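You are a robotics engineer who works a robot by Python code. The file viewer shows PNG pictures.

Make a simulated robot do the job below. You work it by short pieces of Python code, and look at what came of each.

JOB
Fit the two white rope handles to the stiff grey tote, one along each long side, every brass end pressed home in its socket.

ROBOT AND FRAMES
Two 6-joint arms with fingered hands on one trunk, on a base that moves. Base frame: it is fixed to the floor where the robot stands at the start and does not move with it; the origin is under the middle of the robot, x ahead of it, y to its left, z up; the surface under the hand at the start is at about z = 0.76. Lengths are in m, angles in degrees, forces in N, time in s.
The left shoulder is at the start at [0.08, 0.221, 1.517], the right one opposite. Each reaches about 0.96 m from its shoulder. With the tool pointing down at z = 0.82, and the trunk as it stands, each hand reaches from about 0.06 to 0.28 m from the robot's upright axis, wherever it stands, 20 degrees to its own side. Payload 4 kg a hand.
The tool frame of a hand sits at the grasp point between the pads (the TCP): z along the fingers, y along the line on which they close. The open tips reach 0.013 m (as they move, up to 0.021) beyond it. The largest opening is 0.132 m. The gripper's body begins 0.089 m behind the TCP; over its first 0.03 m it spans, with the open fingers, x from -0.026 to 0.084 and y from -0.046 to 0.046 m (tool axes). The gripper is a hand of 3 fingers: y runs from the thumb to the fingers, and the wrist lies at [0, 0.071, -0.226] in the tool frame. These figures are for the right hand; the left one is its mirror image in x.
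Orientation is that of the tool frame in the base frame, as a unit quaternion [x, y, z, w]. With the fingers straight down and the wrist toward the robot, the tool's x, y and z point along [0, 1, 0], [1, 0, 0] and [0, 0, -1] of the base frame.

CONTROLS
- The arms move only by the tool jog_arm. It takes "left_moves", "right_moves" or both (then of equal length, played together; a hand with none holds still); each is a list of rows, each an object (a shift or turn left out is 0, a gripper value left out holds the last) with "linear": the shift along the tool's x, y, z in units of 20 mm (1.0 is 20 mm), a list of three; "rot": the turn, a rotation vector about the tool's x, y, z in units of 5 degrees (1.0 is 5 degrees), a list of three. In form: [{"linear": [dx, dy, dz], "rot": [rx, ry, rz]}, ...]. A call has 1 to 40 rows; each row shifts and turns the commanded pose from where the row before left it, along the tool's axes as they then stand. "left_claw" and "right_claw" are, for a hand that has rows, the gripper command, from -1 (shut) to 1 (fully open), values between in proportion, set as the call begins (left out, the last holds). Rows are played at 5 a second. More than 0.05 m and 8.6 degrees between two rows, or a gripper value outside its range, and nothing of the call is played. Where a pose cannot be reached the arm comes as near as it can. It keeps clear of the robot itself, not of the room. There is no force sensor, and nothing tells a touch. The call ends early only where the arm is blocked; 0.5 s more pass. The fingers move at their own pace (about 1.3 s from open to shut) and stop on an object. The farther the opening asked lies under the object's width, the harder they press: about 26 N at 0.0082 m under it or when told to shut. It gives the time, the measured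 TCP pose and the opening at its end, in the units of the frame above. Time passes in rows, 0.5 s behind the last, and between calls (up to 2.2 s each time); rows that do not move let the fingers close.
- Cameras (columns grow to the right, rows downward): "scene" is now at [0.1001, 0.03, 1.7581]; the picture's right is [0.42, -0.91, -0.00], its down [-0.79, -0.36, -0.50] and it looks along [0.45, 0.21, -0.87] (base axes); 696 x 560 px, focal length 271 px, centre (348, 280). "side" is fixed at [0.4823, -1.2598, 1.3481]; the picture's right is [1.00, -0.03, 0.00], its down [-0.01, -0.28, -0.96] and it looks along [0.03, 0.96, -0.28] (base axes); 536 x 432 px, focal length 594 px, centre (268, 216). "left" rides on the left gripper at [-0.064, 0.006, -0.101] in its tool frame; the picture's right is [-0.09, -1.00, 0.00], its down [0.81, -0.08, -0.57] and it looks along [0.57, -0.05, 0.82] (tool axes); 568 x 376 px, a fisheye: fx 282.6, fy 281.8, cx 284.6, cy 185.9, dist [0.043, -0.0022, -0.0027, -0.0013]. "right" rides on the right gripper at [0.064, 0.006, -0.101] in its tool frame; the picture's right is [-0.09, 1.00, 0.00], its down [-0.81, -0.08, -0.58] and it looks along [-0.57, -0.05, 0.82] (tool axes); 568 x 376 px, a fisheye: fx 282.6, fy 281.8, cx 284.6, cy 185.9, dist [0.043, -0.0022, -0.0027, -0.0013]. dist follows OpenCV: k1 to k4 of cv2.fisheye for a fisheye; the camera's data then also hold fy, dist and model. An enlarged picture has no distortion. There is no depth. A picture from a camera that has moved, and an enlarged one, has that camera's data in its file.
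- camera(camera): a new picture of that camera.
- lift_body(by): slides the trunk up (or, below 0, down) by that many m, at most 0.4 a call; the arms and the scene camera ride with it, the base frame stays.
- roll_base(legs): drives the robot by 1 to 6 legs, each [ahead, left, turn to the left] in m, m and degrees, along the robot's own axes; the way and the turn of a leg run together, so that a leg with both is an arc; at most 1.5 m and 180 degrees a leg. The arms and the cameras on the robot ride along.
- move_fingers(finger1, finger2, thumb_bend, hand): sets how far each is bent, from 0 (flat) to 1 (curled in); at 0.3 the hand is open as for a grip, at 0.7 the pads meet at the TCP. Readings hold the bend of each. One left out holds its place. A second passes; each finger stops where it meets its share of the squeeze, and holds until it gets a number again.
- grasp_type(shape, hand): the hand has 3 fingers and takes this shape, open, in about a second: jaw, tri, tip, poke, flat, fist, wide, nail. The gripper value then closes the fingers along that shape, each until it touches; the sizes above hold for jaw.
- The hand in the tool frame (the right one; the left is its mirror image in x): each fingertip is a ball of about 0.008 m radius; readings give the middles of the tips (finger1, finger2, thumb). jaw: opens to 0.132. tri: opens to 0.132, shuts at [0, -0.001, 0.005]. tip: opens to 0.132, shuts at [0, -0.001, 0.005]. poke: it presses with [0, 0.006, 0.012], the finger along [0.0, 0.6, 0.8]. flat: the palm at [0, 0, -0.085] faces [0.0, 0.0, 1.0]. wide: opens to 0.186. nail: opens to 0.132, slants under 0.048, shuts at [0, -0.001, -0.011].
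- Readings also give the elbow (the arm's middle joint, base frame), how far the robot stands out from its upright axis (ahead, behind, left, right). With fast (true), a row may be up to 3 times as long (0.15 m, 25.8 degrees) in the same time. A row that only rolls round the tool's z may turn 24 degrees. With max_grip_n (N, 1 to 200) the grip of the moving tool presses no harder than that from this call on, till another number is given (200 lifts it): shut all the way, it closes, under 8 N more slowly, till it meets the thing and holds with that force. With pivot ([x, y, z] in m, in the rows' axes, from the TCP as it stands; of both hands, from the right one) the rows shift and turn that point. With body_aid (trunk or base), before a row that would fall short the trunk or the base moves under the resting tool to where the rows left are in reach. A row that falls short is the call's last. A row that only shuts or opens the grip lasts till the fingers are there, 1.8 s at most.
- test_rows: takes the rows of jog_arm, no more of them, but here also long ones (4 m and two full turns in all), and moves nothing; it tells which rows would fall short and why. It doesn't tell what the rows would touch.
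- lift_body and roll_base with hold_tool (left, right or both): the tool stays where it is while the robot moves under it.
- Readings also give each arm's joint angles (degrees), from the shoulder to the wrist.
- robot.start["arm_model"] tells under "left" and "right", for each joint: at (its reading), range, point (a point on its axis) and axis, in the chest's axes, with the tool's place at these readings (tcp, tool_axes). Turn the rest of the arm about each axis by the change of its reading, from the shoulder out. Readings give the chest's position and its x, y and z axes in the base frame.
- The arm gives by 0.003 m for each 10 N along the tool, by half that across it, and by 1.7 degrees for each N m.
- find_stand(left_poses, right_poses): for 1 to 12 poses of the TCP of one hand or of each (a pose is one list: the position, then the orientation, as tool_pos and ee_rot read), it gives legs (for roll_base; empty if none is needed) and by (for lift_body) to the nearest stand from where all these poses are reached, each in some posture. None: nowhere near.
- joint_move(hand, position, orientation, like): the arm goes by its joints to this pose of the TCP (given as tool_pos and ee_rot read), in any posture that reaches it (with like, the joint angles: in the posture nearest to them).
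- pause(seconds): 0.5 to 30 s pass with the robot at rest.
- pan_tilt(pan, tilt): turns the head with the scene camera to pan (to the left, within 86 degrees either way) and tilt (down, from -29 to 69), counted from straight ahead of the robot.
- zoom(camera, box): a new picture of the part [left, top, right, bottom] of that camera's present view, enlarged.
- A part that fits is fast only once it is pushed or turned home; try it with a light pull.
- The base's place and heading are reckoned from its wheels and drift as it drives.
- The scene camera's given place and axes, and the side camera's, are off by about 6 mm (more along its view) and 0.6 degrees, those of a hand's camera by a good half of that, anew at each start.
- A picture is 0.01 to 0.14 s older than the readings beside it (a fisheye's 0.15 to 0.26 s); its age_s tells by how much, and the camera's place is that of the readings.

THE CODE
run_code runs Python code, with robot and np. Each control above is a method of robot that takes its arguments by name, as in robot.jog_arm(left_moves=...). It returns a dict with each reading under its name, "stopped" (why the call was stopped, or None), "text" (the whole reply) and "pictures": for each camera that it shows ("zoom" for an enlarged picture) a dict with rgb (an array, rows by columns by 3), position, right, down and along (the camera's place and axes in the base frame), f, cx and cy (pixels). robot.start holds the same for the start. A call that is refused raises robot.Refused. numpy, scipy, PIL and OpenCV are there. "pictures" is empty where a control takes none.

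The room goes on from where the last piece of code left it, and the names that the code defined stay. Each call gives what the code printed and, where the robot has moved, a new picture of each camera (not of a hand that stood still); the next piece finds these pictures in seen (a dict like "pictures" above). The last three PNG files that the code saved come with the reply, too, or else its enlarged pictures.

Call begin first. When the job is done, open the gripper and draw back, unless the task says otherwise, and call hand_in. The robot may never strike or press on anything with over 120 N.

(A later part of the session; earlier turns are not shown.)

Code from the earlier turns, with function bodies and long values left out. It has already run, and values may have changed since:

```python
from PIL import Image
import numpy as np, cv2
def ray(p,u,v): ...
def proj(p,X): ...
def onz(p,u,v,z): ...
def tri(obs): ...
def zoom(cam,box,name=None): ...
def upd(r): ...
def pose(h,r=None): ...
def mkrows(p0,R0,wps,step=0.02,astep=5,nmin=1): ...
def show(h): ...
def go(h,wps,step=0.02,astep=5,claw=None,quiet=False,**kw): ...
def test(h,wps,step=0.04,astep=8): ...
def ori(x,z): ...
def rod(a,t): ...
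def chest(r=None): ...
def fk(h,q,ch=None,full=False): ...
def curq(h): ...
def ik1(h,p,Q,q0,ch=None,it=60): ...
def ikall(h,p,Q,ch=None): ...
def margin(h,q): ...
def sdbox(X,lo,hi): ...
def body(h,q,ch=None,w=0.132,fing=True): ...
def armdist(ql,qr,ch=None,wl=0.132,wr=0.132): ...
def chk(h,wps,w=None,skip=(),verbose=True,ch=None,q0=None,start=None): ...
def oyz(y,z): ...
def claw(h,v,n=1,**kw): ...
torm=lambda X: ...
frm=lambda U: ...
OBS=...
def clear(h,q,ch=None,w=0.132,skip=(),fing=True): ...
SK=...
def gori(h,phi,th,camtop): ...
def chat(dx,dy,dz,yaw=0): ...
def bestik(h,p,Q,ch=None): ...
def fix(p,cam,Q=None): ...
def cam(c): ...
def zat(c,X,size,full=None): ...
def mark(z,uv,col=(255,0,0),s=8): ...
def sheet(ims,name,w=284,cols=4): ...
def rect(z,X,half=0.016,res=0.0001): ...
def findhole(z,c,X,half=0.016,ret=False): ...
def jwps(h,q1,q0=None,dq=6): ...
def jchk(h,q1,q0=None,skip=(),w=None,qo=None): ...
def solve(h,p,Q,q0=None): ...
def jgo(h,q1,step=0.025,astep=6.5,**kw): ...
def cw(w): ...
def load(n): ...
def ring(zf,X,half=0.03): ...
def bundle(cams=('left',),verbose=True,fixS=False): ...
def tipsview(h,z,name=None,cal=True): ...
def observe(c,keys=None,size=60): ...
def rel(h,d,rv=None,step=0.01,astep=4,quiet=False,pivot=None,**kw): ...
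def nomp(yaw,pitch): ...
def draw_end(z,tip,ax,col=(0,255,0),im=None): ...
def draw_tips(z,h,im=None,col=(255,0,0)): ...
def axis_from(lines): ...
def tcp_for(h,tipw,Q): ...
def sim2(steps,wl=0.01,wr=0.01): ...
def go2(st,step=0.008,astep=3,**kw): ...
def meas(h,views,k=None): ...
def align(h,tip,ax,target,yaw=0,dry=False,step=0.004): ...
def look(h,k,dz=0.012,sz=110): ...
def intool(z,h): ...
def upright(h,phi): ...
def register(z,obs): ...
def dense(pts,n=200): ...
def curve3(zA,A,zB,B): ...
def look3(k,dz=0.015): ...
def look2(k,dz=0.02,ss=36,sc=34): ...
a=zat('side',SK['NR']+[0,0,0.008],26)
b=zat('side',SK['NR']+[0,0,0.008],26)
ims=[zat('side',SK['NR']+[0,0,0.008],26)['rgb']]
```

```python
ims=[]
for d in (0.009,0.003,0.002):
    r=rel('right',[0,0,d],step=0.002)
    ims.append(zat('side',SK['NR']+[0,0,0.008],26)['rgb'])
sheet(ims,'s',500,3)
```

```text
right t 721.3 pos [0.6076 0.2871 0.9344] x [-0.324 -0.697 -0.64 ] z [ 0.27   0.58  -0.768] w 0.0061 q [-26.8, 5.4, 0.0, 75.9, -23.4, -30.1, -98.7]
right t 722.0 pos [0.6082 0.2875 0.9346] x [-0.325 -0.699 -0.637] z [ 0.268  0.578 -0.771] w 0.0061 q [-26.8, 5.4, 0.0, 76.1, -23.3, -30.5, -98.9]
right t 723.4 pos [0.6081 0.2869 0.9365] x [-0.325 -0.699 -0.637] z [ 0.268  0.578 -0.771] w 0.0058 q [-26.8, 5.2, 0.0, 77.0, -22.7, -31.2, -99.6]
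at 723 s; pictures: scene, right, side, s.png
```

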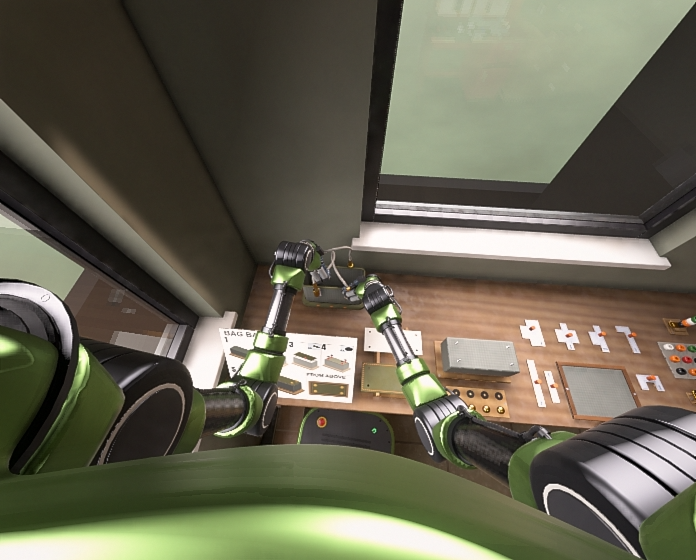

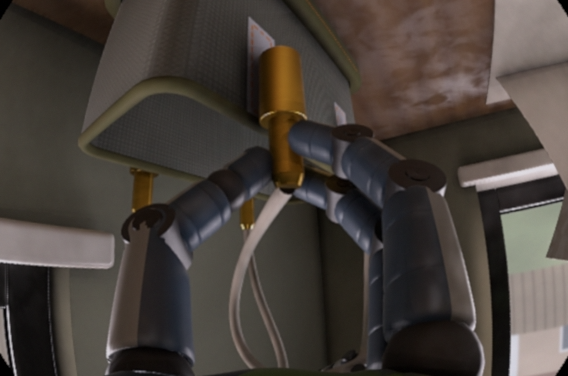

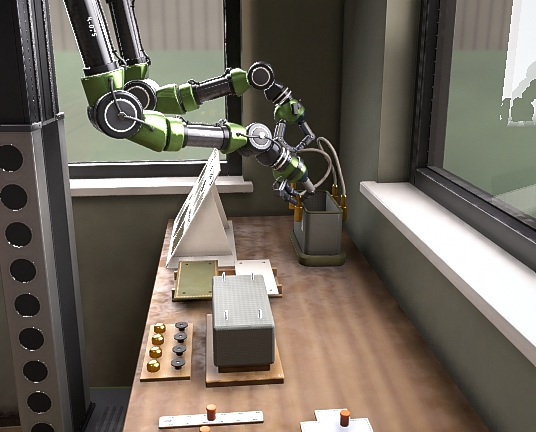

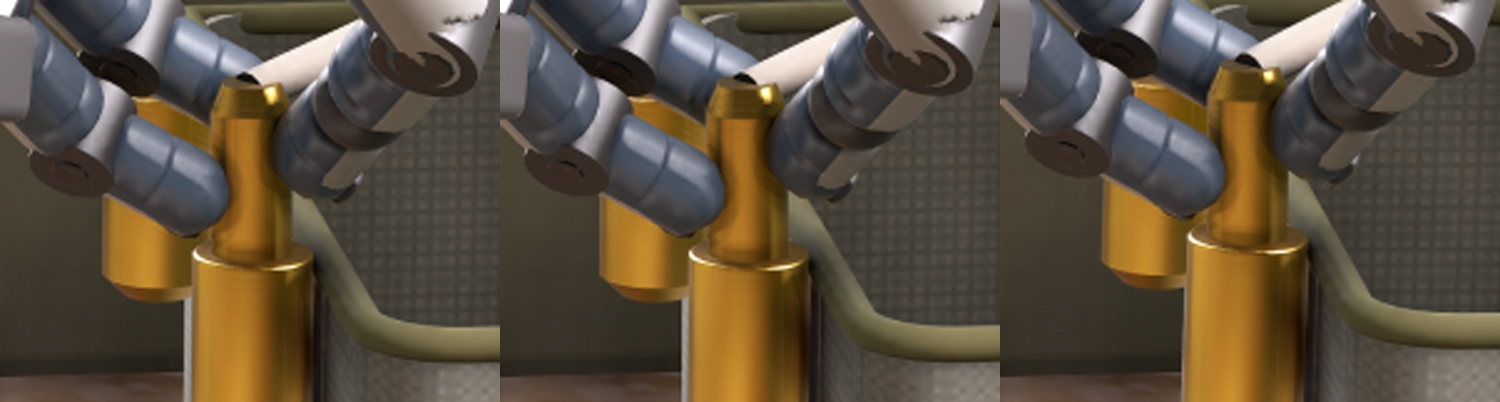

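```python
r=rel('right',[0,0,-0.0045],step=0.001)
ims=[zat('side',SK['NR']+[0,0,0.008],26)['rgb']]
claw('right',cw(0.03),n=4,max_grip_n=200)
ims.append(zat('side',SK['NR']+[0,0,0.008],26)['rgb'])
ims.append(zat('side',np.array([0.65,0.35,0.95]),130)['rgb'])
sheet(ims,'s',500,3)
```

```text
right t 724.6 pos [0.6064 0.286  0.9349] x [-0.325 -0.699 -0.637] z [ 0.268  0.578 -0.771] w 0.0059 q [-26.7, 5.3, 0.0, 76.5, -23.0, -30.7, -99.3]
right w 0.0312 bend [0.61, 0.61, 0.6] tips [[0.0127, 0.0227, 0.0051], [-0.0123, 0.0232, 0.0053], [-0.0005, -0.0234, 0.0043]]
at 727 s; pictures: scene, right, side, s.png
```

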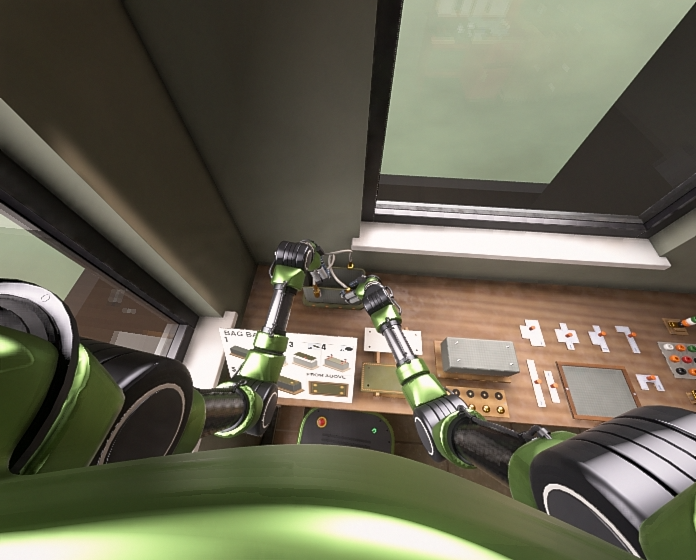

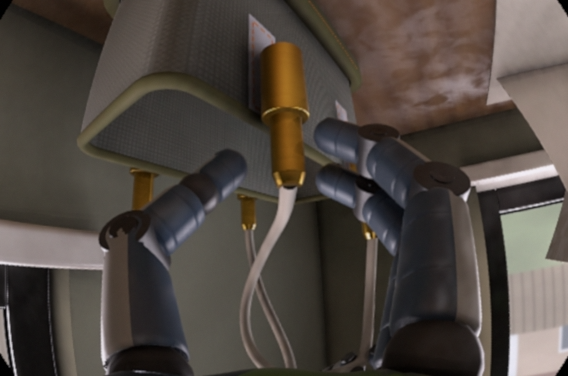

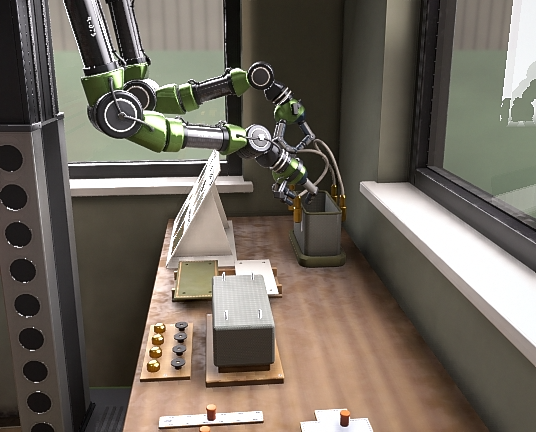

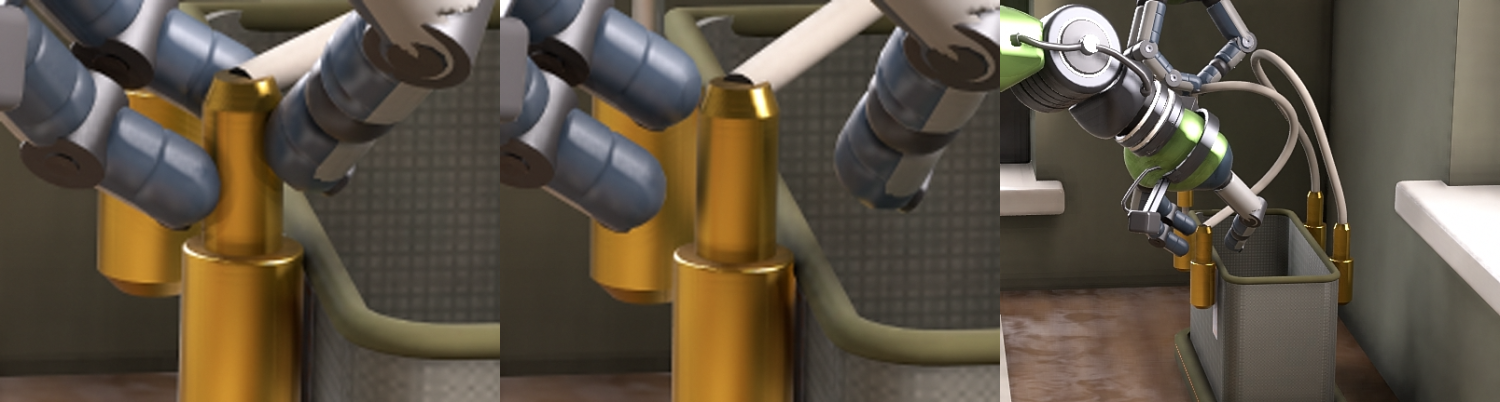

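```python
p,Q=pose('right')
f=np.array([np.cos(np.radians(65)),np.sin(np.radians(65)),0])
wps=[(p+[0,0,0.012]-0.005*f,Q),(p+[0,0,0.025]-0.04*f,Q),(p+[0,0,0.045]-0.09*f,Q)]
ok,q=chk('right',wps); print(ok)
if ok:
    go('right',wps,step=0.008)
    look2('NL',0.03,50,50)
```

```text
[0.6052 0.2843 0.946 ] q [ -27.    4.   79.  -21.  -32. -101.] margin 67.6 err 0.0 jump 3 (0.011, 'tip', 'arch1') (0.074, 'tip', 'fing')
[0.5904 0.2525 0.959 ] q [ -23.   -0.   87.  -15.  -34. -108.] margin 60.0 err 0.0 jump 4 (0.026, 'tip', 'arch1') (0.084, 'tip', 'fing')
[0.5693 0.2072 0.979 ] q [ -18.   -6.   96.   -7.  -37. -119.] margin 50.5 err 0.0 jump 4 (0.041, 'tip', 'tote') (0.105, 'tip', 'tip')
True
right t 730.2 pos [0.5678 0.206  0.9801] x [-0.322 -0.696 -0.642] z [ 0.271  0.581 -0.767] w 0.0312 q [-17.3, -6.4, 0.0, 96.7, -6.5, -36.5, -119.7]
at 730 s; pictures: scene, right, side, b.png, c.png
```

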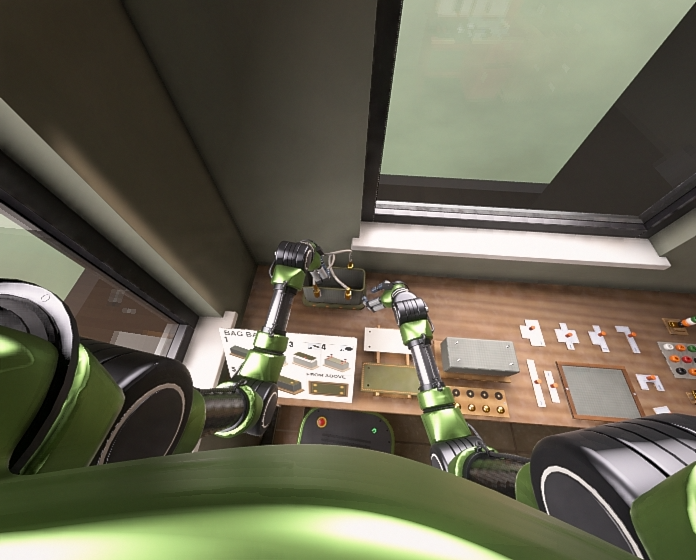

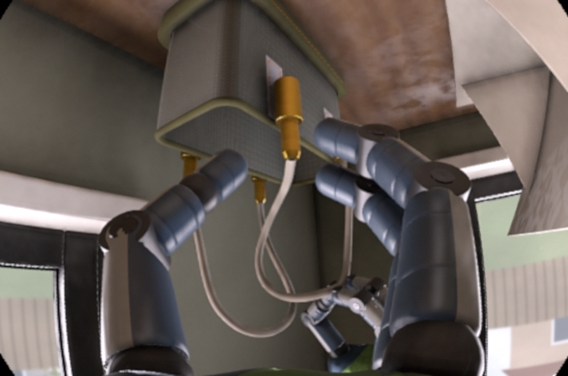

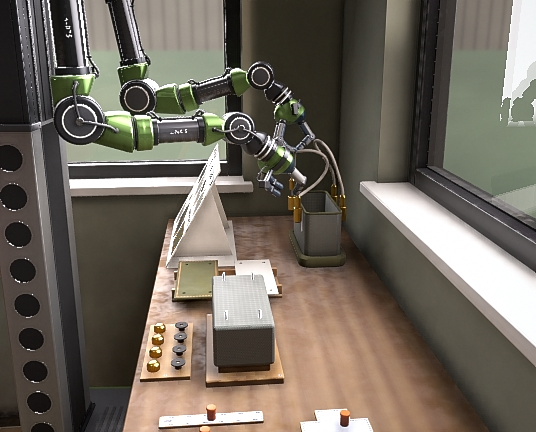

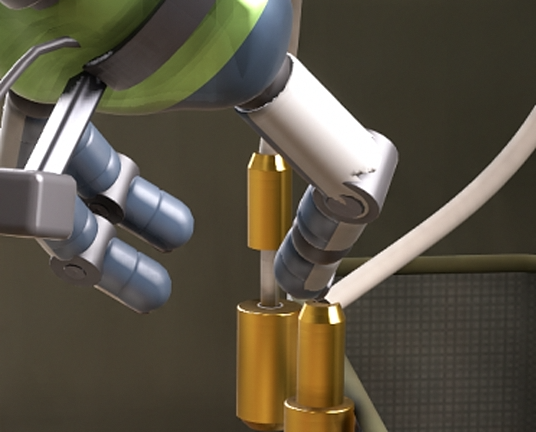

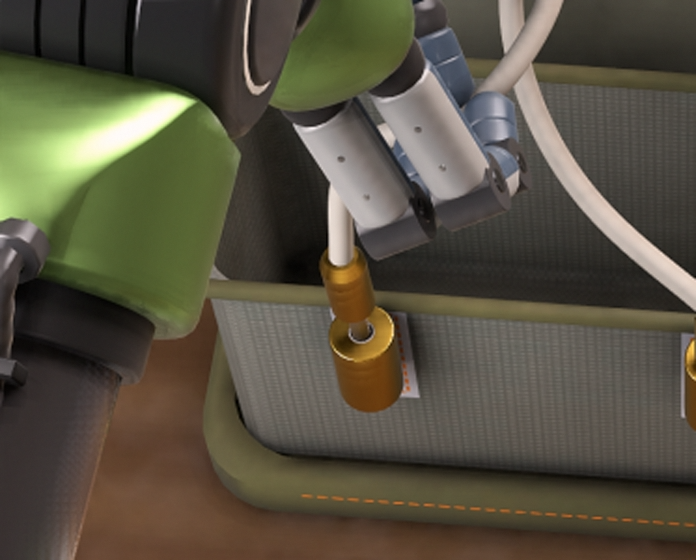

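```python
OFF=np.array([0.001,-0.003,0])
G=SK['NL']+[0,0,0.040]+OFF
print(list(OBS.keys()) if isinstance(OBS,dict) else OBS)
for h in ('right',):
  for phi in (0,15,30,45,65):
    for th in (30,40,50):
        Q=gori(h,phi,th,0); T=G-Q.apply([0,-0.0003,0.0042])
        f=np.array([np.cos(np.radians(phi)),np.sin(np.radians(phi)),0])
        p0,Q0=pose(h)
        print(phi,th,end=' ')
        ok,q=chk(h,[(np.array([0.53,0.27,0.98]),Q),(T-0.05*f+[0,0,0.01],Q)],w=0.036,verbose=False)
        ok2,q2=chk(h,[(T,Q),(T-[0,0,0.02],Q)],w=0.036,q0=q,start=(T-0.05*f+[0,0,0.01],Q))
```

```text
['table', 'wall_low', 'pier', 'window', 'sill', 'lwall', 'lsill', 'sign', 'sign2', 'sign3', 'signfoot', 'tote', 'box', 'plate', 'arch1']
0 30 [0.5929 0.4108 0.9524] q [-60.  45.   7. -63. -86.  20.] margin 4.0 err 0.031 jump 6 (-0.009, 'wrist', 'sign') (-0.038, 'fore', 'fore')
[0.5929 0.4108 0.9324] q [-60.  44.   7. -63. -85.  21.] margin 4.6 err 0.0432 jump 1 (-0.016, 'wrist', 'sign') (-0.03, 'fore', 'fore')
0 40 [0.5934 0.4108 0.953 ] q [-58.  49.   2. -57. -82.  12.] margin 0.0 err 0.0127 jump 14 (0.015, 'wrist', 'sign') (-0.052, 'fore', 'fore')
[0.5934 0.4108 0.933 ] q [-58.  48.   2. -57. -81.  13.] margin 0.0 err 0.0287 jump 1 (0.009, 'wrist', 'sign') (-0.048, 'fore', 'fore')
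0 50 [0.5939 0.4108 0.9536] q [-56.  45.  17. -50. -86.  -5.] margin 14.9 err 0.0063 jump 11 (0.023, 'tip', 'arch1') (-0.052, 'fore', 'fore')
[0.5939 0.4108 0.9336] q [-55.  39.  27. -49. -89.  -8.] margin 19.6 err 0.0205 jump 5 (0.025, 'tip', 'tote') (-0.041, 'fore', 'fore')
15 30 [0.593  0.4098 0.9524] q [-58.  29.  34. -71. -77.   4.] margin 32.5 err 0.0001 jump 8 (-0.026, 'wrist', 'sign') (0.014, 'fore', 'wrist')
[0.593  0.4098 0.9324] q [-58.  38.  12. -74. -74.  16.] margin 10.1 err 0.0006 jump 15 (-0.043, 'wrist', 'sign') (0.013, 'fore', 'fore')
15 40 [0.5934 0.4099 0.953 ] q [-56.  28.  42. -62. -79. -11.] margin 31.2 err 0.0001 jump 6 (0.008, 'wrist', 'sign') (-0.009, 'fore', 'wrist')
[0.5934 0.4099 0.933 ] q [-56.  32.  31. -64. -76.  -5.] margin 29.4 err 0.0001 jump 6 (-0.011, 'wrist', 'sign') (0.007, 'fore', 'fore')
15 50 [0.5939 0.4101 0.9536] q [-54.  30.  43. -55. -82. -23.] margin 28.3 err 0.0001 jump 7 (0.026, 'tip', 'tote') (-0.028, 'fore', 'wrist')
[0.5939 0.4101 0.9336] q [-54.  34.  34. -56. -78. -18.] margin 31.8 err 0.0001 jump 5 (0.008, 'tip', 'tote') (-0.011, 'fore', 'fore')
30 30 [0.5933 0.4089 0.9524] q [-54.  17.  52. -74. -63.  -9.] margin 49.4 err 0.0 jump 5 (-0.027, 'wrist', 'sign') (0.034, 'fore', 'wrist')
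[0.5933 0.4089 0.9324] q [-54.  20.  45. -77. -62.  -3.] margin 42.8 err 0.0 jump 4 (-0.046, 'wrist', 'sign') (0.041, 'tip', 'palm')
30 40 [0.5936 0.4091 0.953 ] q [-53.  19.  56. -64. -66. -24.] margin 45.9 err 0.0 jump 5 (0.007, 'wrist', 'sign') (0.011, 'fore', 'wrist')
[0.5936 0.4091 0.933 ] q [-53.  21.  50. -66. -64. -20.] margin 47.9 err 0.0 jump 3 (-0.013, 'wrist', 'sign') (0.022, 'fore', 'wrist')
30 50 [0.5941 0.4094 0.9536] q [-52.  22.  56. -56. -70. -37.] margin 40.9 err 0.0 jump 6 (0.02, 'tip', 'arch1') (-0.015, 'fore', 'wrist')
[0.5941 0.4094 0.9336] q [-52.  24.  50. -57. -68. -33.] margin 45.7 err 0.0 jump 3 (0.008, 'tip', 'tote') (0.002, 'fore', 'wrist')
45 30 [0.5938 0.4081 0.9524] q [-48.  12.  61. -75. -44. -18.] margin 58.7 err 0.0 jump 5 (-0.027, 'wrist', 'sign') (0.028, 'tip', 'palm')
[0.5938 0.4081 0.9324] q [-48.  13.  54. -80. -43. -12.] margin 52.5 err 0.0 jump 3 (-0.047, 'wrist', 'sign') (0.034, 'tip', 'palm')
45 40 [0.5941 0.4084 0.953 ] q [-48.  13.  64. -62. -50. -37.] margin 58.9 err 0.0 jump 5 (0.009, 'wrist', 'sign') (0.012, 'tip', 'palm')
[0.5941 0.4084 0.933 ] q [-48.  15.  59. -65. -48. -33.] margin 56.5 err 0.0 jump 3 (-0.01, 'wrist', 'sign') (0.018, 'tip', 'palm')
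45 50 [0.5945 0.4088 0.9536] q [-48.  17.  64. -53. -57. -52.] margin 55.9 err 0.0 jump 5 (0.014, 'tip', 'arch1') (-0.007, 'fing', 'palm')
[0.5945 0.4088 0.9336] q [-48.  18.  59. -55. -54. -48.] margin 56.7 err 0.0 jump 3 (0.008, 'tip', 'tote') (-0.003, 'fing', 'palm')
65 30 [0.5948 0.4073 0.9524] q [-38.  10.  63. -68. -17. -37.] margin 61.2 err 0.0001 jump 6 (-0.012, 'wrist', 'sign') (0.016, 'tip', 'palm')
[0.5948 0.4073 0.9324] q [-38.  12.  57. -82. -16. -22.] margin 55.1 err 0.0002 jump 8 (-0.012, 'wrist', 'sign') (0.024, 'tip', 'palm')
65 40 [0.595  0.4077 0.953 ] q [-40.  11.  67. -45. -27. -65.] margin 65.0 err 0.0 jump 4 (0.008, 'fing', 'arch1') (-0.001, 'tip', 'palm')
[0.595  0.4077 0.933 ] q [-40.  13.  62. -52. -25. -58.] margin 59.7 err 0.0 jump 4 (0.008, 'fing', 'arch1') (0.006, 'tip', 'palm')
65 50 [0.5952 0.4082 0.9536] q [-41.  14.  68. -38. -38. -78.] margin 65.7 err 0.0 jump 4 (0.007, 'fing', 'arch1') (-0.019, 'tip', 'palm')
[0.5952 0.4082 0.9336] q [-41.  15.  63. -42. -35. -74.] margin 60.7 err 0.0 jump 3 (0.007, 'fing', 'arch1') (-0.012, 'tip', 'palm')
at 730 s; pictures: none, as the robot has not moved
```

```python
h='left'
print(curq('left').round(0))
for phi in (-70,-50,-30,-15,0,15,30):
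    for th in (50,60):
        Q=gori(h,phi,th,0); T=G-Q.apply([0,-0.0003,0.0042])
        f=np.array([np.cos(np.radians(phi)),np.sin(np.radians(phi)),0])
        print(phi,th)
        ok,q=chk(h,[(np.array([0.57,0.42,1.08]),None),(T-0.05*f+[0,0,0.03],Q)],w=0.036,verbose=False)
        ok2,q2=chk(h,[(T,Q),(T-[0,0,0.02],Q)],w=0.036,q0=q,start=(T-0.05*f+[0,0,0.03],Q))
```

```text
[  -4.    2.  105.   -2.  -62. -148.]
-70 50
[0.5954 0.4129 0.9536] q [  13.   -1.   87.   37.  -42. -172.] margin 0.0 err 0.0341 jump 3 (-0.001, 'fing', 'arch1') (0.15, 'tip', 'tip')
[0.5954 0.4129 0.9336] q [  13.   -1.   83.   40.  -40. -172.] margin 0.0 err 0.0368 jump 2 (-0.002, 'fing', 'arch1') (0.149, 'tip', 'tip')
-70 60
[0.5956 0.4124 0.954 ] q [   8.   -1.   91.   20.  -45. -165.] margin 2.5 err 0.0 jump 3 (-0.002, 'fing', 'arch1') (0.154, 'tip', 'tip')
[0.5956 0.4124 0.934 ] q [   8.   -1.   87.   21.  -41. -167.] margin 5.5 err 0.0 jump 2 (-0.002, 'fing', 'arch1') (0.156, 'tip', 'tip')
-50 50
[0.5946 0.4124 0.9536] q [   6.   -7.   93.    5.  -32. -134.] margin 30.3 err 0.0 jump 4 (0.01, 'tip', 'arch1') (0.149, 'tip', 'tip')
[0.5946 0.4124 0.9336] q [   6.   -7.   89.    5.  -29. -134.] margin 37.9 err 0.0002 jump 2 (0.008, 'tip', 'tote') (0.151, 'fing', 'tip')
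-50 60
[0.595  0.4119 0.954 ] q [   1.   -5.   95.   -9.  -42. -126.] margin 38.7 err 0.0 jump 4 (0.009, 'fing', 'arch1') (0.147, 'fing', 'tip')
[0.595  0.4119 0.934 ] q [   1.   -4.   91.   -9.  -39. -125.] margin 46.1 err 0.0002 jump 2 (0.008, 'tip', 'tote') (0.147, 'fing', 'tip')
-30 50
[0.5941 0.4116 0.9536] q [ -4. -10.  95. -34. -40. -84.] margin 43.8 err 0.0 jump 4 (0.016, 'tip', 'arch1') (0.141, 'fing', 'tip')
[0.5941 0.4116 0.9336] q [ -4.  -9.  91. -36. -37. -81.] margin 53.5 err 0.0 jump 2 (0.008, 'tip', 'tote') (0.141, 'fing', 'tip')
-30 60
[0.5946 0.4113 0.954 ] q [ -6.  -6.  95. -33. -53. -91.] margin 43.6 err 0.0 jump 4 (0.017, 'tip', 'arch1') (0.139, 'fing', 'tip')
[0.5946 0.4113 0.934 ] q [ -6.  -5.  92. -35. -50. -88.] margin 53.4 err 0.0 jump 2 (0.008, 'tip', 'tote') (0.139, 'fing', 'tip')
-15 50
[0.5939 0.4109 0.9536] q [-11.  -8.  94. -48. -55. -61.] margin 44.4 err 0.0 jump 4 (0.022, 'tip', 'arch1') (0.136, 'fing', 'tip')
[0.5939 0.4109 0.9336] q [-12.  -8.  90. -50. -53. -58.] margin 54.7 err 0.0 jump 2 (0.008, 'tip', 'tote') (0.135, 'fing', 'tip')
-15 60
[0.5945 0.4107 0.954 ] q [-12.  -4.  94. -43. -65. -72.] margin 44.7 err 0.0 jump 4 (0.022, 'tip', 'arch1') (0.133, 'wrist', 'wrist')
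[0.5945 0.4107 0.934 ] q [-12.  -3.  90. -44. -63. -69.] margin 50.9 err 0.0 jump 2 (0.008, 'tip', 'tote') (0.13, 'wrist', 'fing')
0 50
[0.5939 0.4102 0.9536] q [-18.  -5.  91. -53. -72. -46.] margin 39.7 err 0.0 jump 4 (0.024, 'tip', 'arch1') (0.104, 'wrist', 'wrist')
[0.5939 0.4102 0.9336] q [-18.  -4.  87. -54. -70. -43.] margin 44.2 err 0.0 jump 2 (0.008, 'tip', 'tote') (0.105, 'wrist', 'fing')
0 60
[0.5945 0.4102 0.954 ] q [-16.  -1.  90. -47. -79. -58.] margin 32.4 err 0.0 jump 4 (0.023, 'tip', 'arch1') (0.1, 'wrist', 'wrist')
[0.5945 0.4102 0.934 ] q [-16.  -0.  86. -48. -77. -55.] margin 37.1 err 0.0 jump 2 (0.008, 'tip', 'tote') (0.101, 'wrist', 'fing')
15 50
[0.5941 0.4095 0.9536] q [-22.   0.  85. -54. -87. -34.] margin 23.1 err 0.0 jump 4 (0.017, 'tip', 'arch1') (0.06, 'wrist', 'wrist')
[0.5941 0.4095 0.9336] q [-22.   1.  81. -54. -85. -31.] margin 29.0 err 0.0 jump 2 (0.005, 'tip', 'tote') (0.067, 'wrist', 'fing')
15 60
[0.5946 0.4097 0.954 ] q [-19.   4.  85. -48. -92. -45.] margin 18.4 err 0.0 jump 4 (0.016, 'tip', 'arch1') (0.068, 'wrist', 'wrist')
[0.5946 0.4097 0.934 ] q [-19.   5.  81. -48. -90. -43.] margin 24.3 err 0.0 jump 2 (0.007, 'tip', 'tote') (0.074, 'wrist', 'fing')
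30 50
[0.5944 0.4089 0.9536] q [ -24.    7.   78.  -52. -100.  -23.] margin 9.5 err 0.0 jump 4 (0.011, 'tip', 'arch1') (0.027, 'wrist', 'wrist')
[0.5944 0.4089 0.9336] q [-24.   8.  73. -52. -98. -20.] margin 16.2 err 0.0 jump 2 (0.0, 'tip', 'tote') (0.034, 'wrist', 'fing')
30 60
[0.5949 0.4092 0.954 ] q [ -20.   10.   78.  -46. -103.  -33.] margin 6.5 err 0.0 jump 4 (0.01, 'tip', 'arch1') (0.049, 'wrist', 'wrist')
[0.5949 0.4092 0.934 ] q [ -20.   10.   74.  -46. -101.  -30.] margin 13.2 err 0.0 jump 2 (0.002, 'tip', 'tote') (0.055, 'wrist', 'palm')
at 730 s; pictures: none, as the robot has not moved
```

```python
rel('right',[-0.03,-0.06,0.02],step=0.01)
claw('left',cw(0.016),n=4,max_grip_n=200)
a=zat('side',np.array([0.65,0.38,0.98]),100)['rgb']
claw('left',cw(0.035),n=4)
b=zat('side',np.array([0.65,0.38,0.98]),100)['rgb']
sheet([a,b],'s',536,2)
```

```text
right t 732.0 pos [0.5392 0.1467 0.9978] x [-0.322 -0.696 -0.642] z [ 0.271  0.581 -0.767] w 0.0312 q [-8.0, -12.9, 0.0, 105.8, 5.9, -39.0, -134.9]
left w 0.016 bend [0.71, 0.71, 0.5] tips [[-0.012, 0.0158, -0.0109], [0.0119, 0.0161, -0.0109], [-0.0002, -0.0172, -0.0119]]
left w 0.0342 bend [0.64, 0.64, 0.48] tips [[-0.0115, 0.0245, -0.0098], [0.0117, 0.0249, -0.0105], [0.0008, -0.0271, -0.0119]]
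at 735 s; pictures: scene, right, left, side, s.png
```

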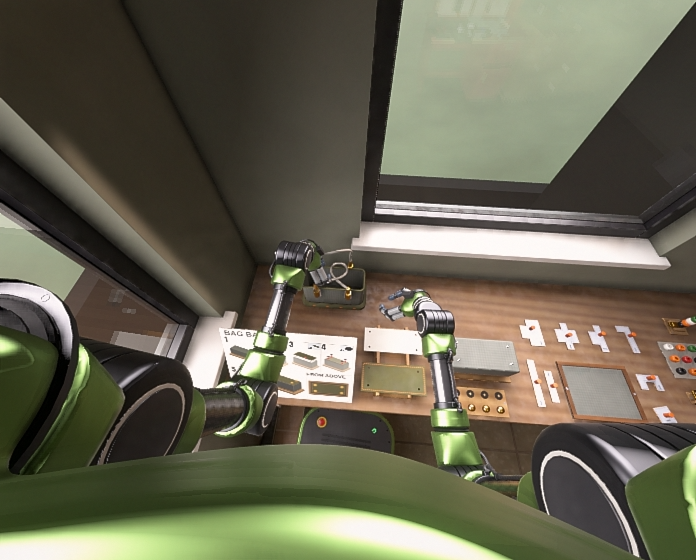

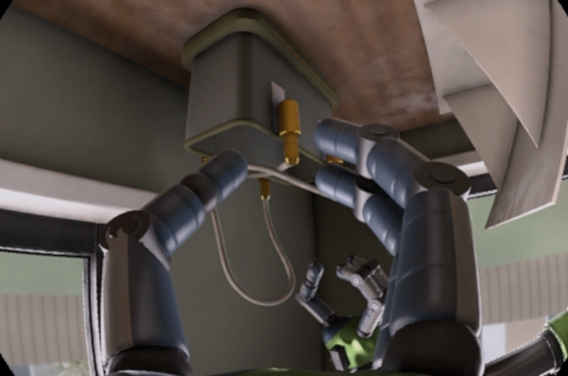

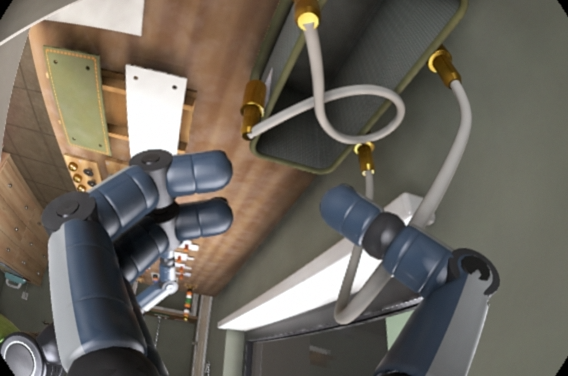

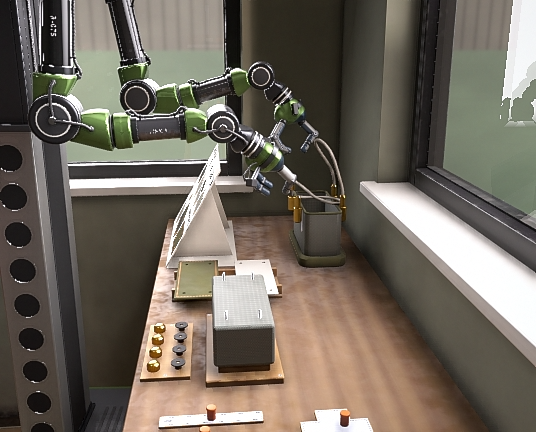

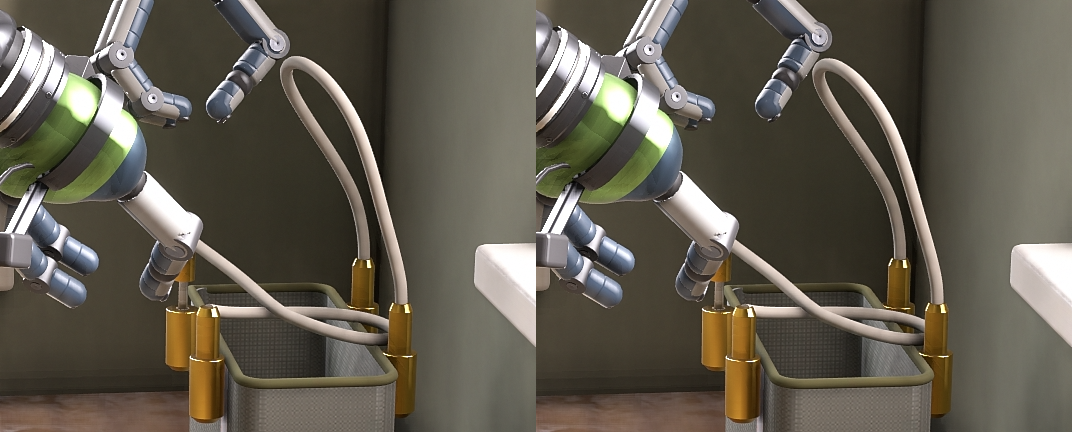

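```python
p,Q=pose('left')
wps=[(p+[-0.02,0.005,0.02],Q),(p+[-0.045,0.02,0.05],Q)]
ok,q=chk('left',wps); print(ok)
go('left',wps,step=0.01)
p,Q=pose('right')
wps=[(p+[-0.06,-0.04,0.10],Q)]
ok,q=chk('right',wps); print(ok)
if ok: go('right',wps,step=0.02)
a=zat('side',np.array([0.65,0.36,0.95]),80); b=zat('scene',np.array([0.66,0.36,0.93]),75)
Image.fromarray(a['rgb']).save('a.png'); Image.fromarray(b['rgb']).save('b.png')
```

```text
[0.5836 0.3718 1.063 ] q [  -4.   -0.  111.   -1.  -66. -149.] margin 23.2 err 0.0002 jump 3 (0.003, 'fing', 'arch1') (0.179, 'tip', 'tip')
[0.5586 0.3868 1.093 ] q [  -1.   -3.  119.    1.  -72. -151.] margin 21.0 err 0.0 jump 3 (0.021, 'fing', 'arch1') (0.188, 'tip', 'tip')
True
left t 737.3 pos [0.557  0.3866 1.0924] x [ 0.319 -0.882  0.346] z [ 0.125 -0.323 -0.938] w 0.0342 q [-1.7, -3.0, 0.0, 118.6, 0.4, -71.2, -150.8]
[0.479  0.1066 1.0977] q [  -1.  -22.  129.   12.  -55. -142.] margin 17.5 err 0.0 jump 4 (0.117, 'fing', 'sign') (0.201, 'tip', 'tip')
True
right t 739.3 pos [0.478  0.1047 1.0983] x [-0.322 -0.696 -0.642] z [ 0.271  0.581 -0.767] w 0.0312 q [-0.3, -21.8, 0.0, 129.3, 12.2, -54.6, -142.1]
at 739 s; pictures: scene, right, left, side, a.png, b.png
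```

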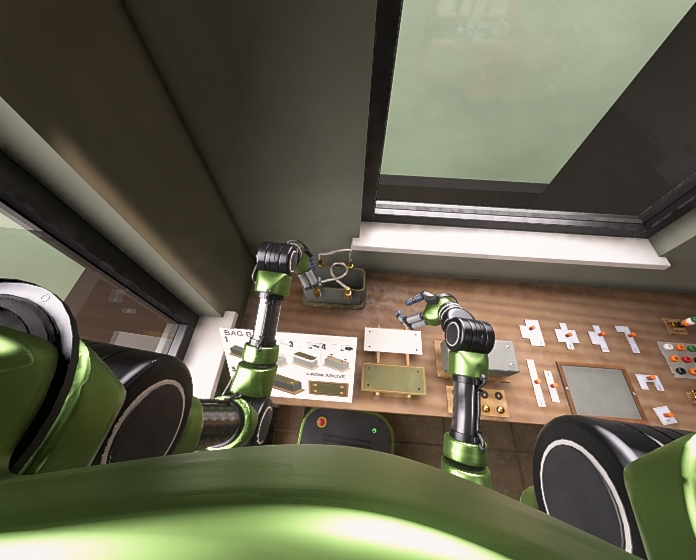

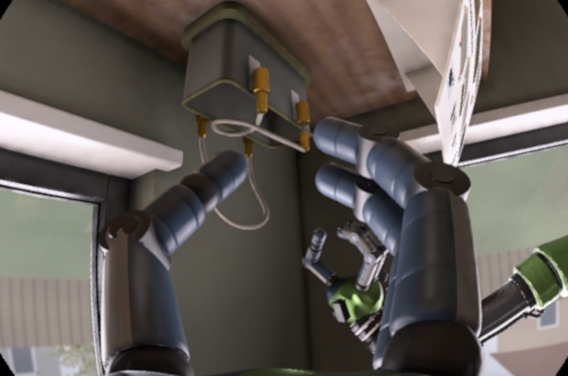

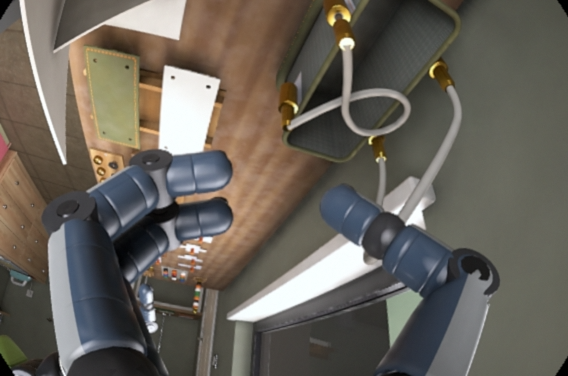

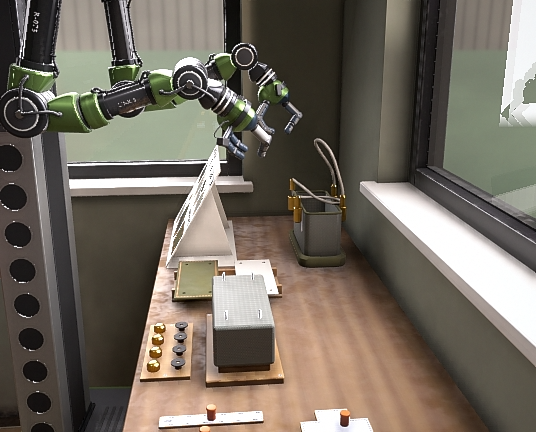

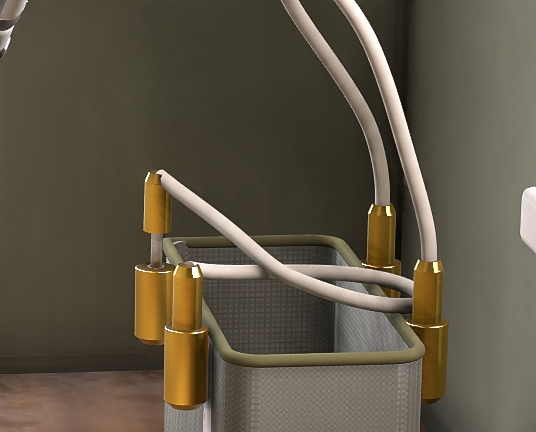

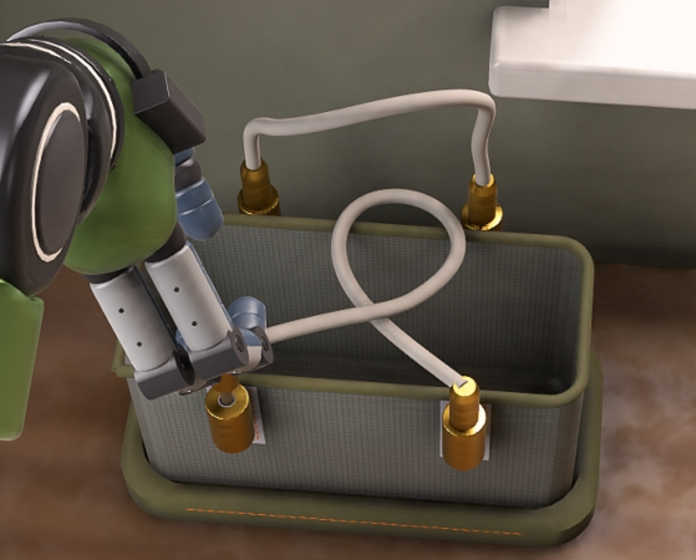

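```python
print(OBS['arch1'],OBS['tote'])
A=fix(zat('side',np.array([0.66,0.36,0.94]),70),'side'); B=fix(zat('scene',np.array([0.66,0.36,0.93]),60),'scene'); C=fix(zoom('left',[270,0,450,160]),'left')
Image.fromarray(A['rgb']).save('a.png'); Image.fromarray(B['rgb']).save('b.png'); Image.fromarray(C['rgb']).save('c.png')
```

```text
([0.665, 0.235, 0.91], [0.755, 0.39, 1.095]) ([0.632, 0.19, 0.76], [0.742, 0.43, 0.914])
at 739 s; pictures: a.png, b.png, c.png
```

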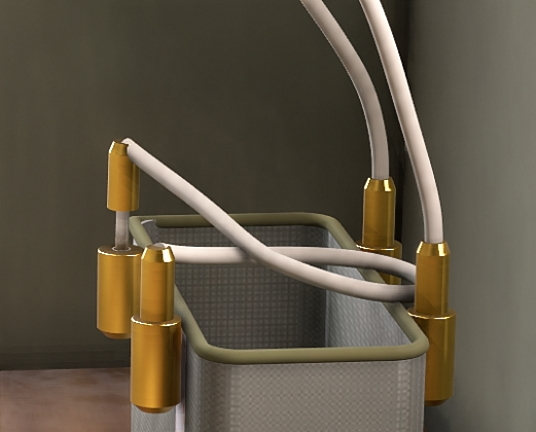

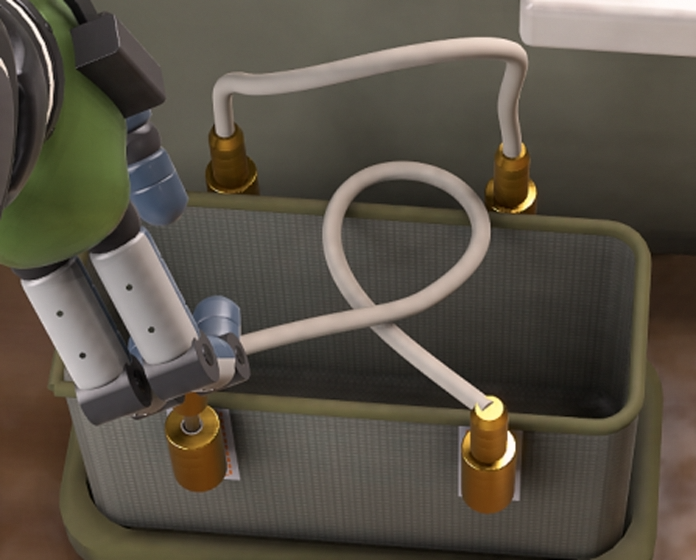

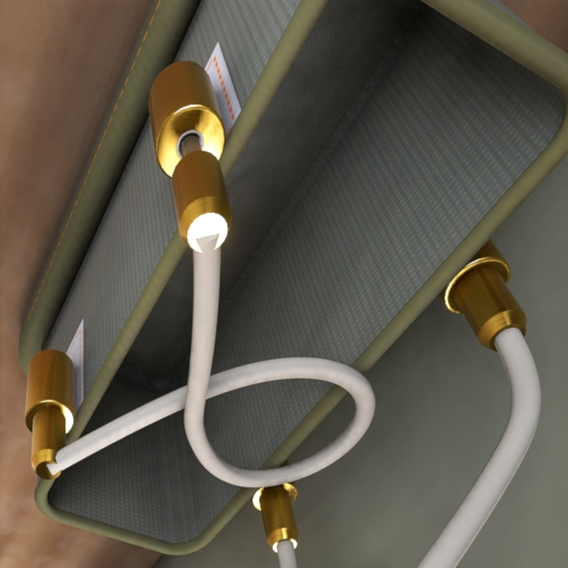

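```python
from scipy.interpolate import CubicSpline
from scipy.optimize import least_squares
tA=[(127,146),(165,178),(210,213),(250,246),(290,270),(330,287),(370,294),(410,291),(414,272),(380,259),(340,254),(290,255),(240,256),(200,255),(160,251)]
tB=[(247,343),(300,331),(350,320),(400,309),(440,290),(468,260),(480,225),(468,195),(440,175),(405,170),(368,176),(342,200),(332,235),(340,275),(365,310),(400,342),(440,373),(487,404)]
tC=[(207,238),(205,290),(201,350),(196,400),(197,435),(215,465),(250,478),(290,470),(330,450),(358,425),(365,400),(350,378),(315,367),(270,369),(225,384),(180,399),(130,423),(90,445),(52,465)]
def projN(p,X):
    d=X-p['position']; z=d@p['along']; return np.c_[p['cx']+p['f']*(d@p['right'])/z,p['cy']+p['f']*(d@p['down'])/z]
e0=SK['NL']+[0,0,0.0525]; e1=SK['NR']+[0,0,0.0335]
init=[e0]+[onz(B,*tB[i],z) for i,z in ((1,0.947),(3,0.935),(5,0.925),(7,0.92),(9,0.92),(11,0.922),(13,0.925),(15,0.932))]+[e1]
init=np.array(init)
def curve(c,n=300):
    c=c.reshape(-1,3); s=np.r_[0,np.cumsum(np.linalg.norm(np.diff(c,axis=0),axis=1))]
    return CubicSpline(s,c,bc_type='natural')(np.linspace(0,s[-1],n))
def res(x):
    c=np.vstack([e0,x[:-4].reshape(-1,3),e1]); X=curve(c,600); out=[]
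    for p,t,w,o in ((A,tA,1,0),(B,tB,1,x[-4:-2]),(C,tC,0.6,x[-2:])):
        uv=projN(p,X)+o; t=np.array(t,float)
        out+=list(w*np.linalg.norm(uv[None]-t[:,None],axis=2).min(1))
    out+=list((x[:-4]-init[1:-1].ravel())*150)+list(x[-4:]*0.3)
    return np.array(out)
s=least_squares(res,np.r_[init[1:-1].ravel(),0,0,0,0],x_scale=np.r_[np.ones(24)*0.002,np.ones(4)*3],diff_step=None)
print(s.cost,s.x[-4:])
X=curve(np.vstack([e0,s.x[:-4].reshape(-1,3),e1]),600); sl=np.r_[0,np.cumsum(np.linalg.norm(np.diff(X,axis=0),axis=1))]
print('len',sl[-1])
for d in np.arange(0,sl[-1],0.02):
    i=np.searchsorted(sl,d); t=X[min(i+1,599)]-X[max(i-1,0)]; print(round(d,2),X[i].round(4),(t/np.linalg.norm(t)).round(2))
ROPE=X;RS=sl
ims=[]
for p in (A,B,C):
    im=p['rgb'].copy(); cv2.polylines(im,[projN(p,X).round().astype(np.int32)],False,(255,0,0),1); ims.append(im)
sheet(ims,'s',520,3)
```

```text
83.83665404641293 [-3.5511  5.2984 -2.1023  2.9245]
len 0.3881277074638597
0.0 [0.5956 0.4135 0.9628] [ 0.56 -0.75 -0.37]
0.02 [0.6069 0.3982 0.9555] [ 0.55 -0.75 -0.36]
0.04 [0.6176 0.3832 0.9486] [ 0.54 -0.77 -0.33]
0.06 [0.6283 0.3672 0.9423] [ 0.52 -0.81 -0.29]
0.08 [0.6385 0.3513 0.9367] [ 0.53 -0.8  -0.28]
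0.1 [0.6498 0.3354 0.9306] [ 0.59 -0.74 -0.32]
0.12 [0.6628 0.3219 0.9243] [ 0.74 -0.61 -0.31]
0.14 [0.6795 0.3121 0.919 ] [ 0.91 -0.36 -0.21]
0.16 [0.6989 0.3084 0.9159] [ 0.99  0.02 -0.12]
0.18 [0.7174 0.3147 0.914 ] [ 0.77  0.64 -0.08]
0.2 [0.7279 0.3311 0.9129] [ 0.3   0.95 -0.03]
0.22 [0.7279 0.351  0.9131] [-0.34  0.94  0.05]
0.24 [0.7155 0.3659 0.9147] [-0.84  0.53  0.11]
0.26 [0.6967 0.3709 0.917 ] [-0.99 -0.03  0.12]
0.28 [0.6771 0.366  0.9193] [-0.91 -0.41  0.11]
0.3 [0.6604 0.3559 0.9215] [-0.79 -0.6   0.12]
0.32 [0.6458 0.3425 0.9241] [-0.67 -0.73  0.15]
0.34 [0.6331 0.3274 0.928 ] [-0.61 -0.76  0.24]
0.36 [0.6214 0.3128 0.9337] [-0.59 -0.74  0.33]
0.38 [0.6095 0.2979 0.9408] [-0.58 -0.73  0.37]
at 739 s; pictures: s.png
```

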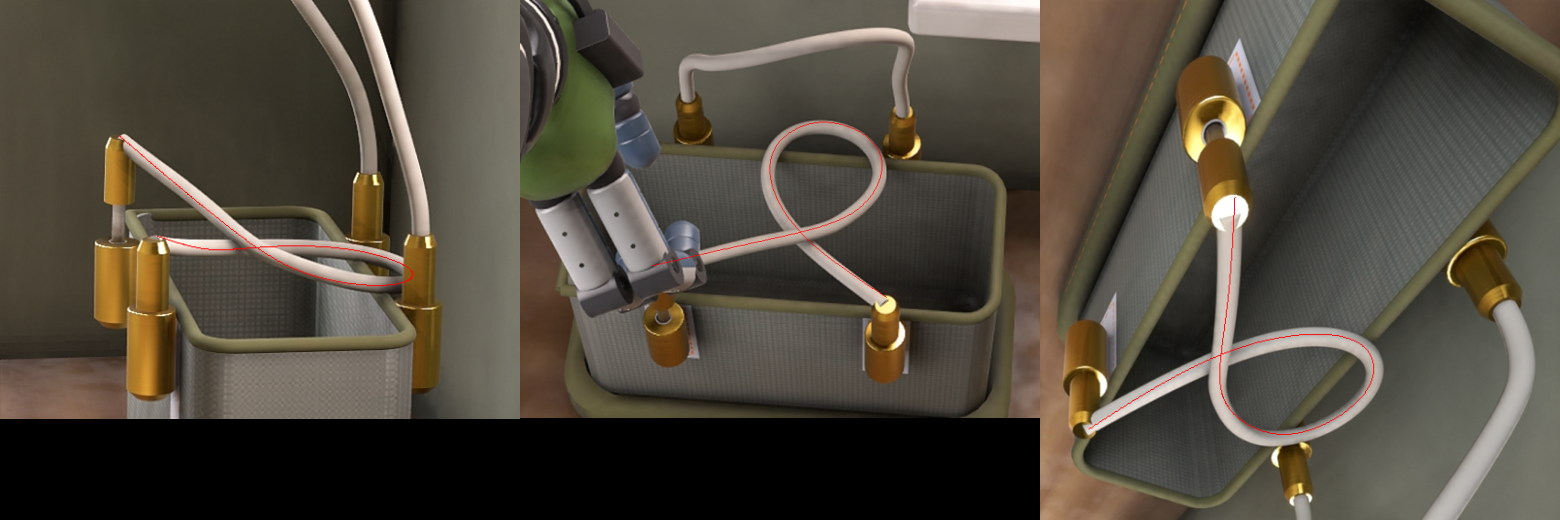

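```python
rel('left',[-0.025,0.01,0.005],step=0.015)
upd(robot.grasp_type(shape='jaw',hand='left'))
claw('left',cw(0.026),n=4)
i=np.searchsorted(RS,0.052); P=ROPE[i]; print(P)
for phi,th in ((-55,55),(-55,62),(-45,60),(-40,55)):
    Q=gori('left',phi,th,0); z=Q.apply([0,0,1]); T=P+0.014*z+OFF
    print(phi,th,T)
    chk('left',[(T-0.07*z,Q),(T,Q)],w=0.026,skip=('arch1','tote'))
Z=fix(zat('side',np.array([0.68,0.36,1.02]),90),'side'); Y=fix(zat('scene',np.array([0.68,0.36,1.0]),75),'scene')
Image.fromarray(Z['rgb']).save('a.png'); Image.fromarray(Y['rgb']).save('b.png')
```

```text
left t 740.2 pos [0.5338 0.3958 1.0973] x [ 0.319 -0.882  0.346] z [ 0.125 -0.323 -0.938] w 0.0342 q [-0.1, -6.4, 0.0, 123.2, 1.6, -72.4, -152.3]
left w 0.0269 bend [0.62, 0.62, 0.62] tips [[-0.0119, 0.0206, 0.0044], [0.0122, 0.0206, 0.005], [0.0006, -0.0214, 0.0036]]
[0.624  0.3738 0.9448]
-55 55 [0.6296 0.3642 0.9333]
[0.6066 0.3971 0.9906] q [   3.   -4.   98.    3.  -43. -136.] margin 21.7 err 0.0 jump 4 (0.095, 'fore', 'sign') (0.242, 'fing', 'tip')
[0.6296 0.3642 0.9333] q [  -2.    0.   84.   -4.  -33. -127.] margin 38.1 err 0.0 jump 4 (0.058, 'fore', 'sign') (0.226, 'wrist', 'tip')
-55 62 [0.6288 0.3654 0.9324]
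[0.61   0.3923 0.9942] q [  -1.   -2.   99.   -6.  -50. -132.] margin 22.1 err 0.0 jump 4 (0.105, 'fore', 'sign') (0.241, 'fing', 'tip')
[0.6288 0.3654 0.9324] q [  -5.    2.   84.  -12.  -40. -124.] margin 42.1 err 0.0 jump 4 (0.067, 'fore', 'sign') (0.211, 'wrist', 'tip')
-45 60 [0.63   0.3658 0.9326]
[0.6052 0.3906 0.9933] q [  -4.   -4.  100.  -17.  -51. -115.] margin 23.9 err 0.0 jump 7 (0.104, 'fore', 'sign') (0.228, 'wrist', 'tip')
[0.63   0.3658 0.9326] q [  -7.    1.   85.  -24.  -42. -105.] margin 50.3 err 0.0 jump 4 (0.064, 'fore', 'sign') (0.194, 'wrist', 'tip')
-40 55 [0.6312 0.3656 0.9333]
[0.6004 0.3914 0.9906] q [  -4.   -7.  101.  -21.  -47. -105.] margin 24.7 err 0.0 jump 9 (0.096, 'fore', 'sign') (0.225, 'wrist', 'tip')
[0.6312 0.3656 0.9333] q [ -8.  -1.  85. -29. -39. -94.] margin 49.6 err 0.0 jump 4 (0.057, 'fore', 'sign') (0.192, 'wrist', 'tip')
at 744 s; pictures: scene, left, side, a.png, b.png
```

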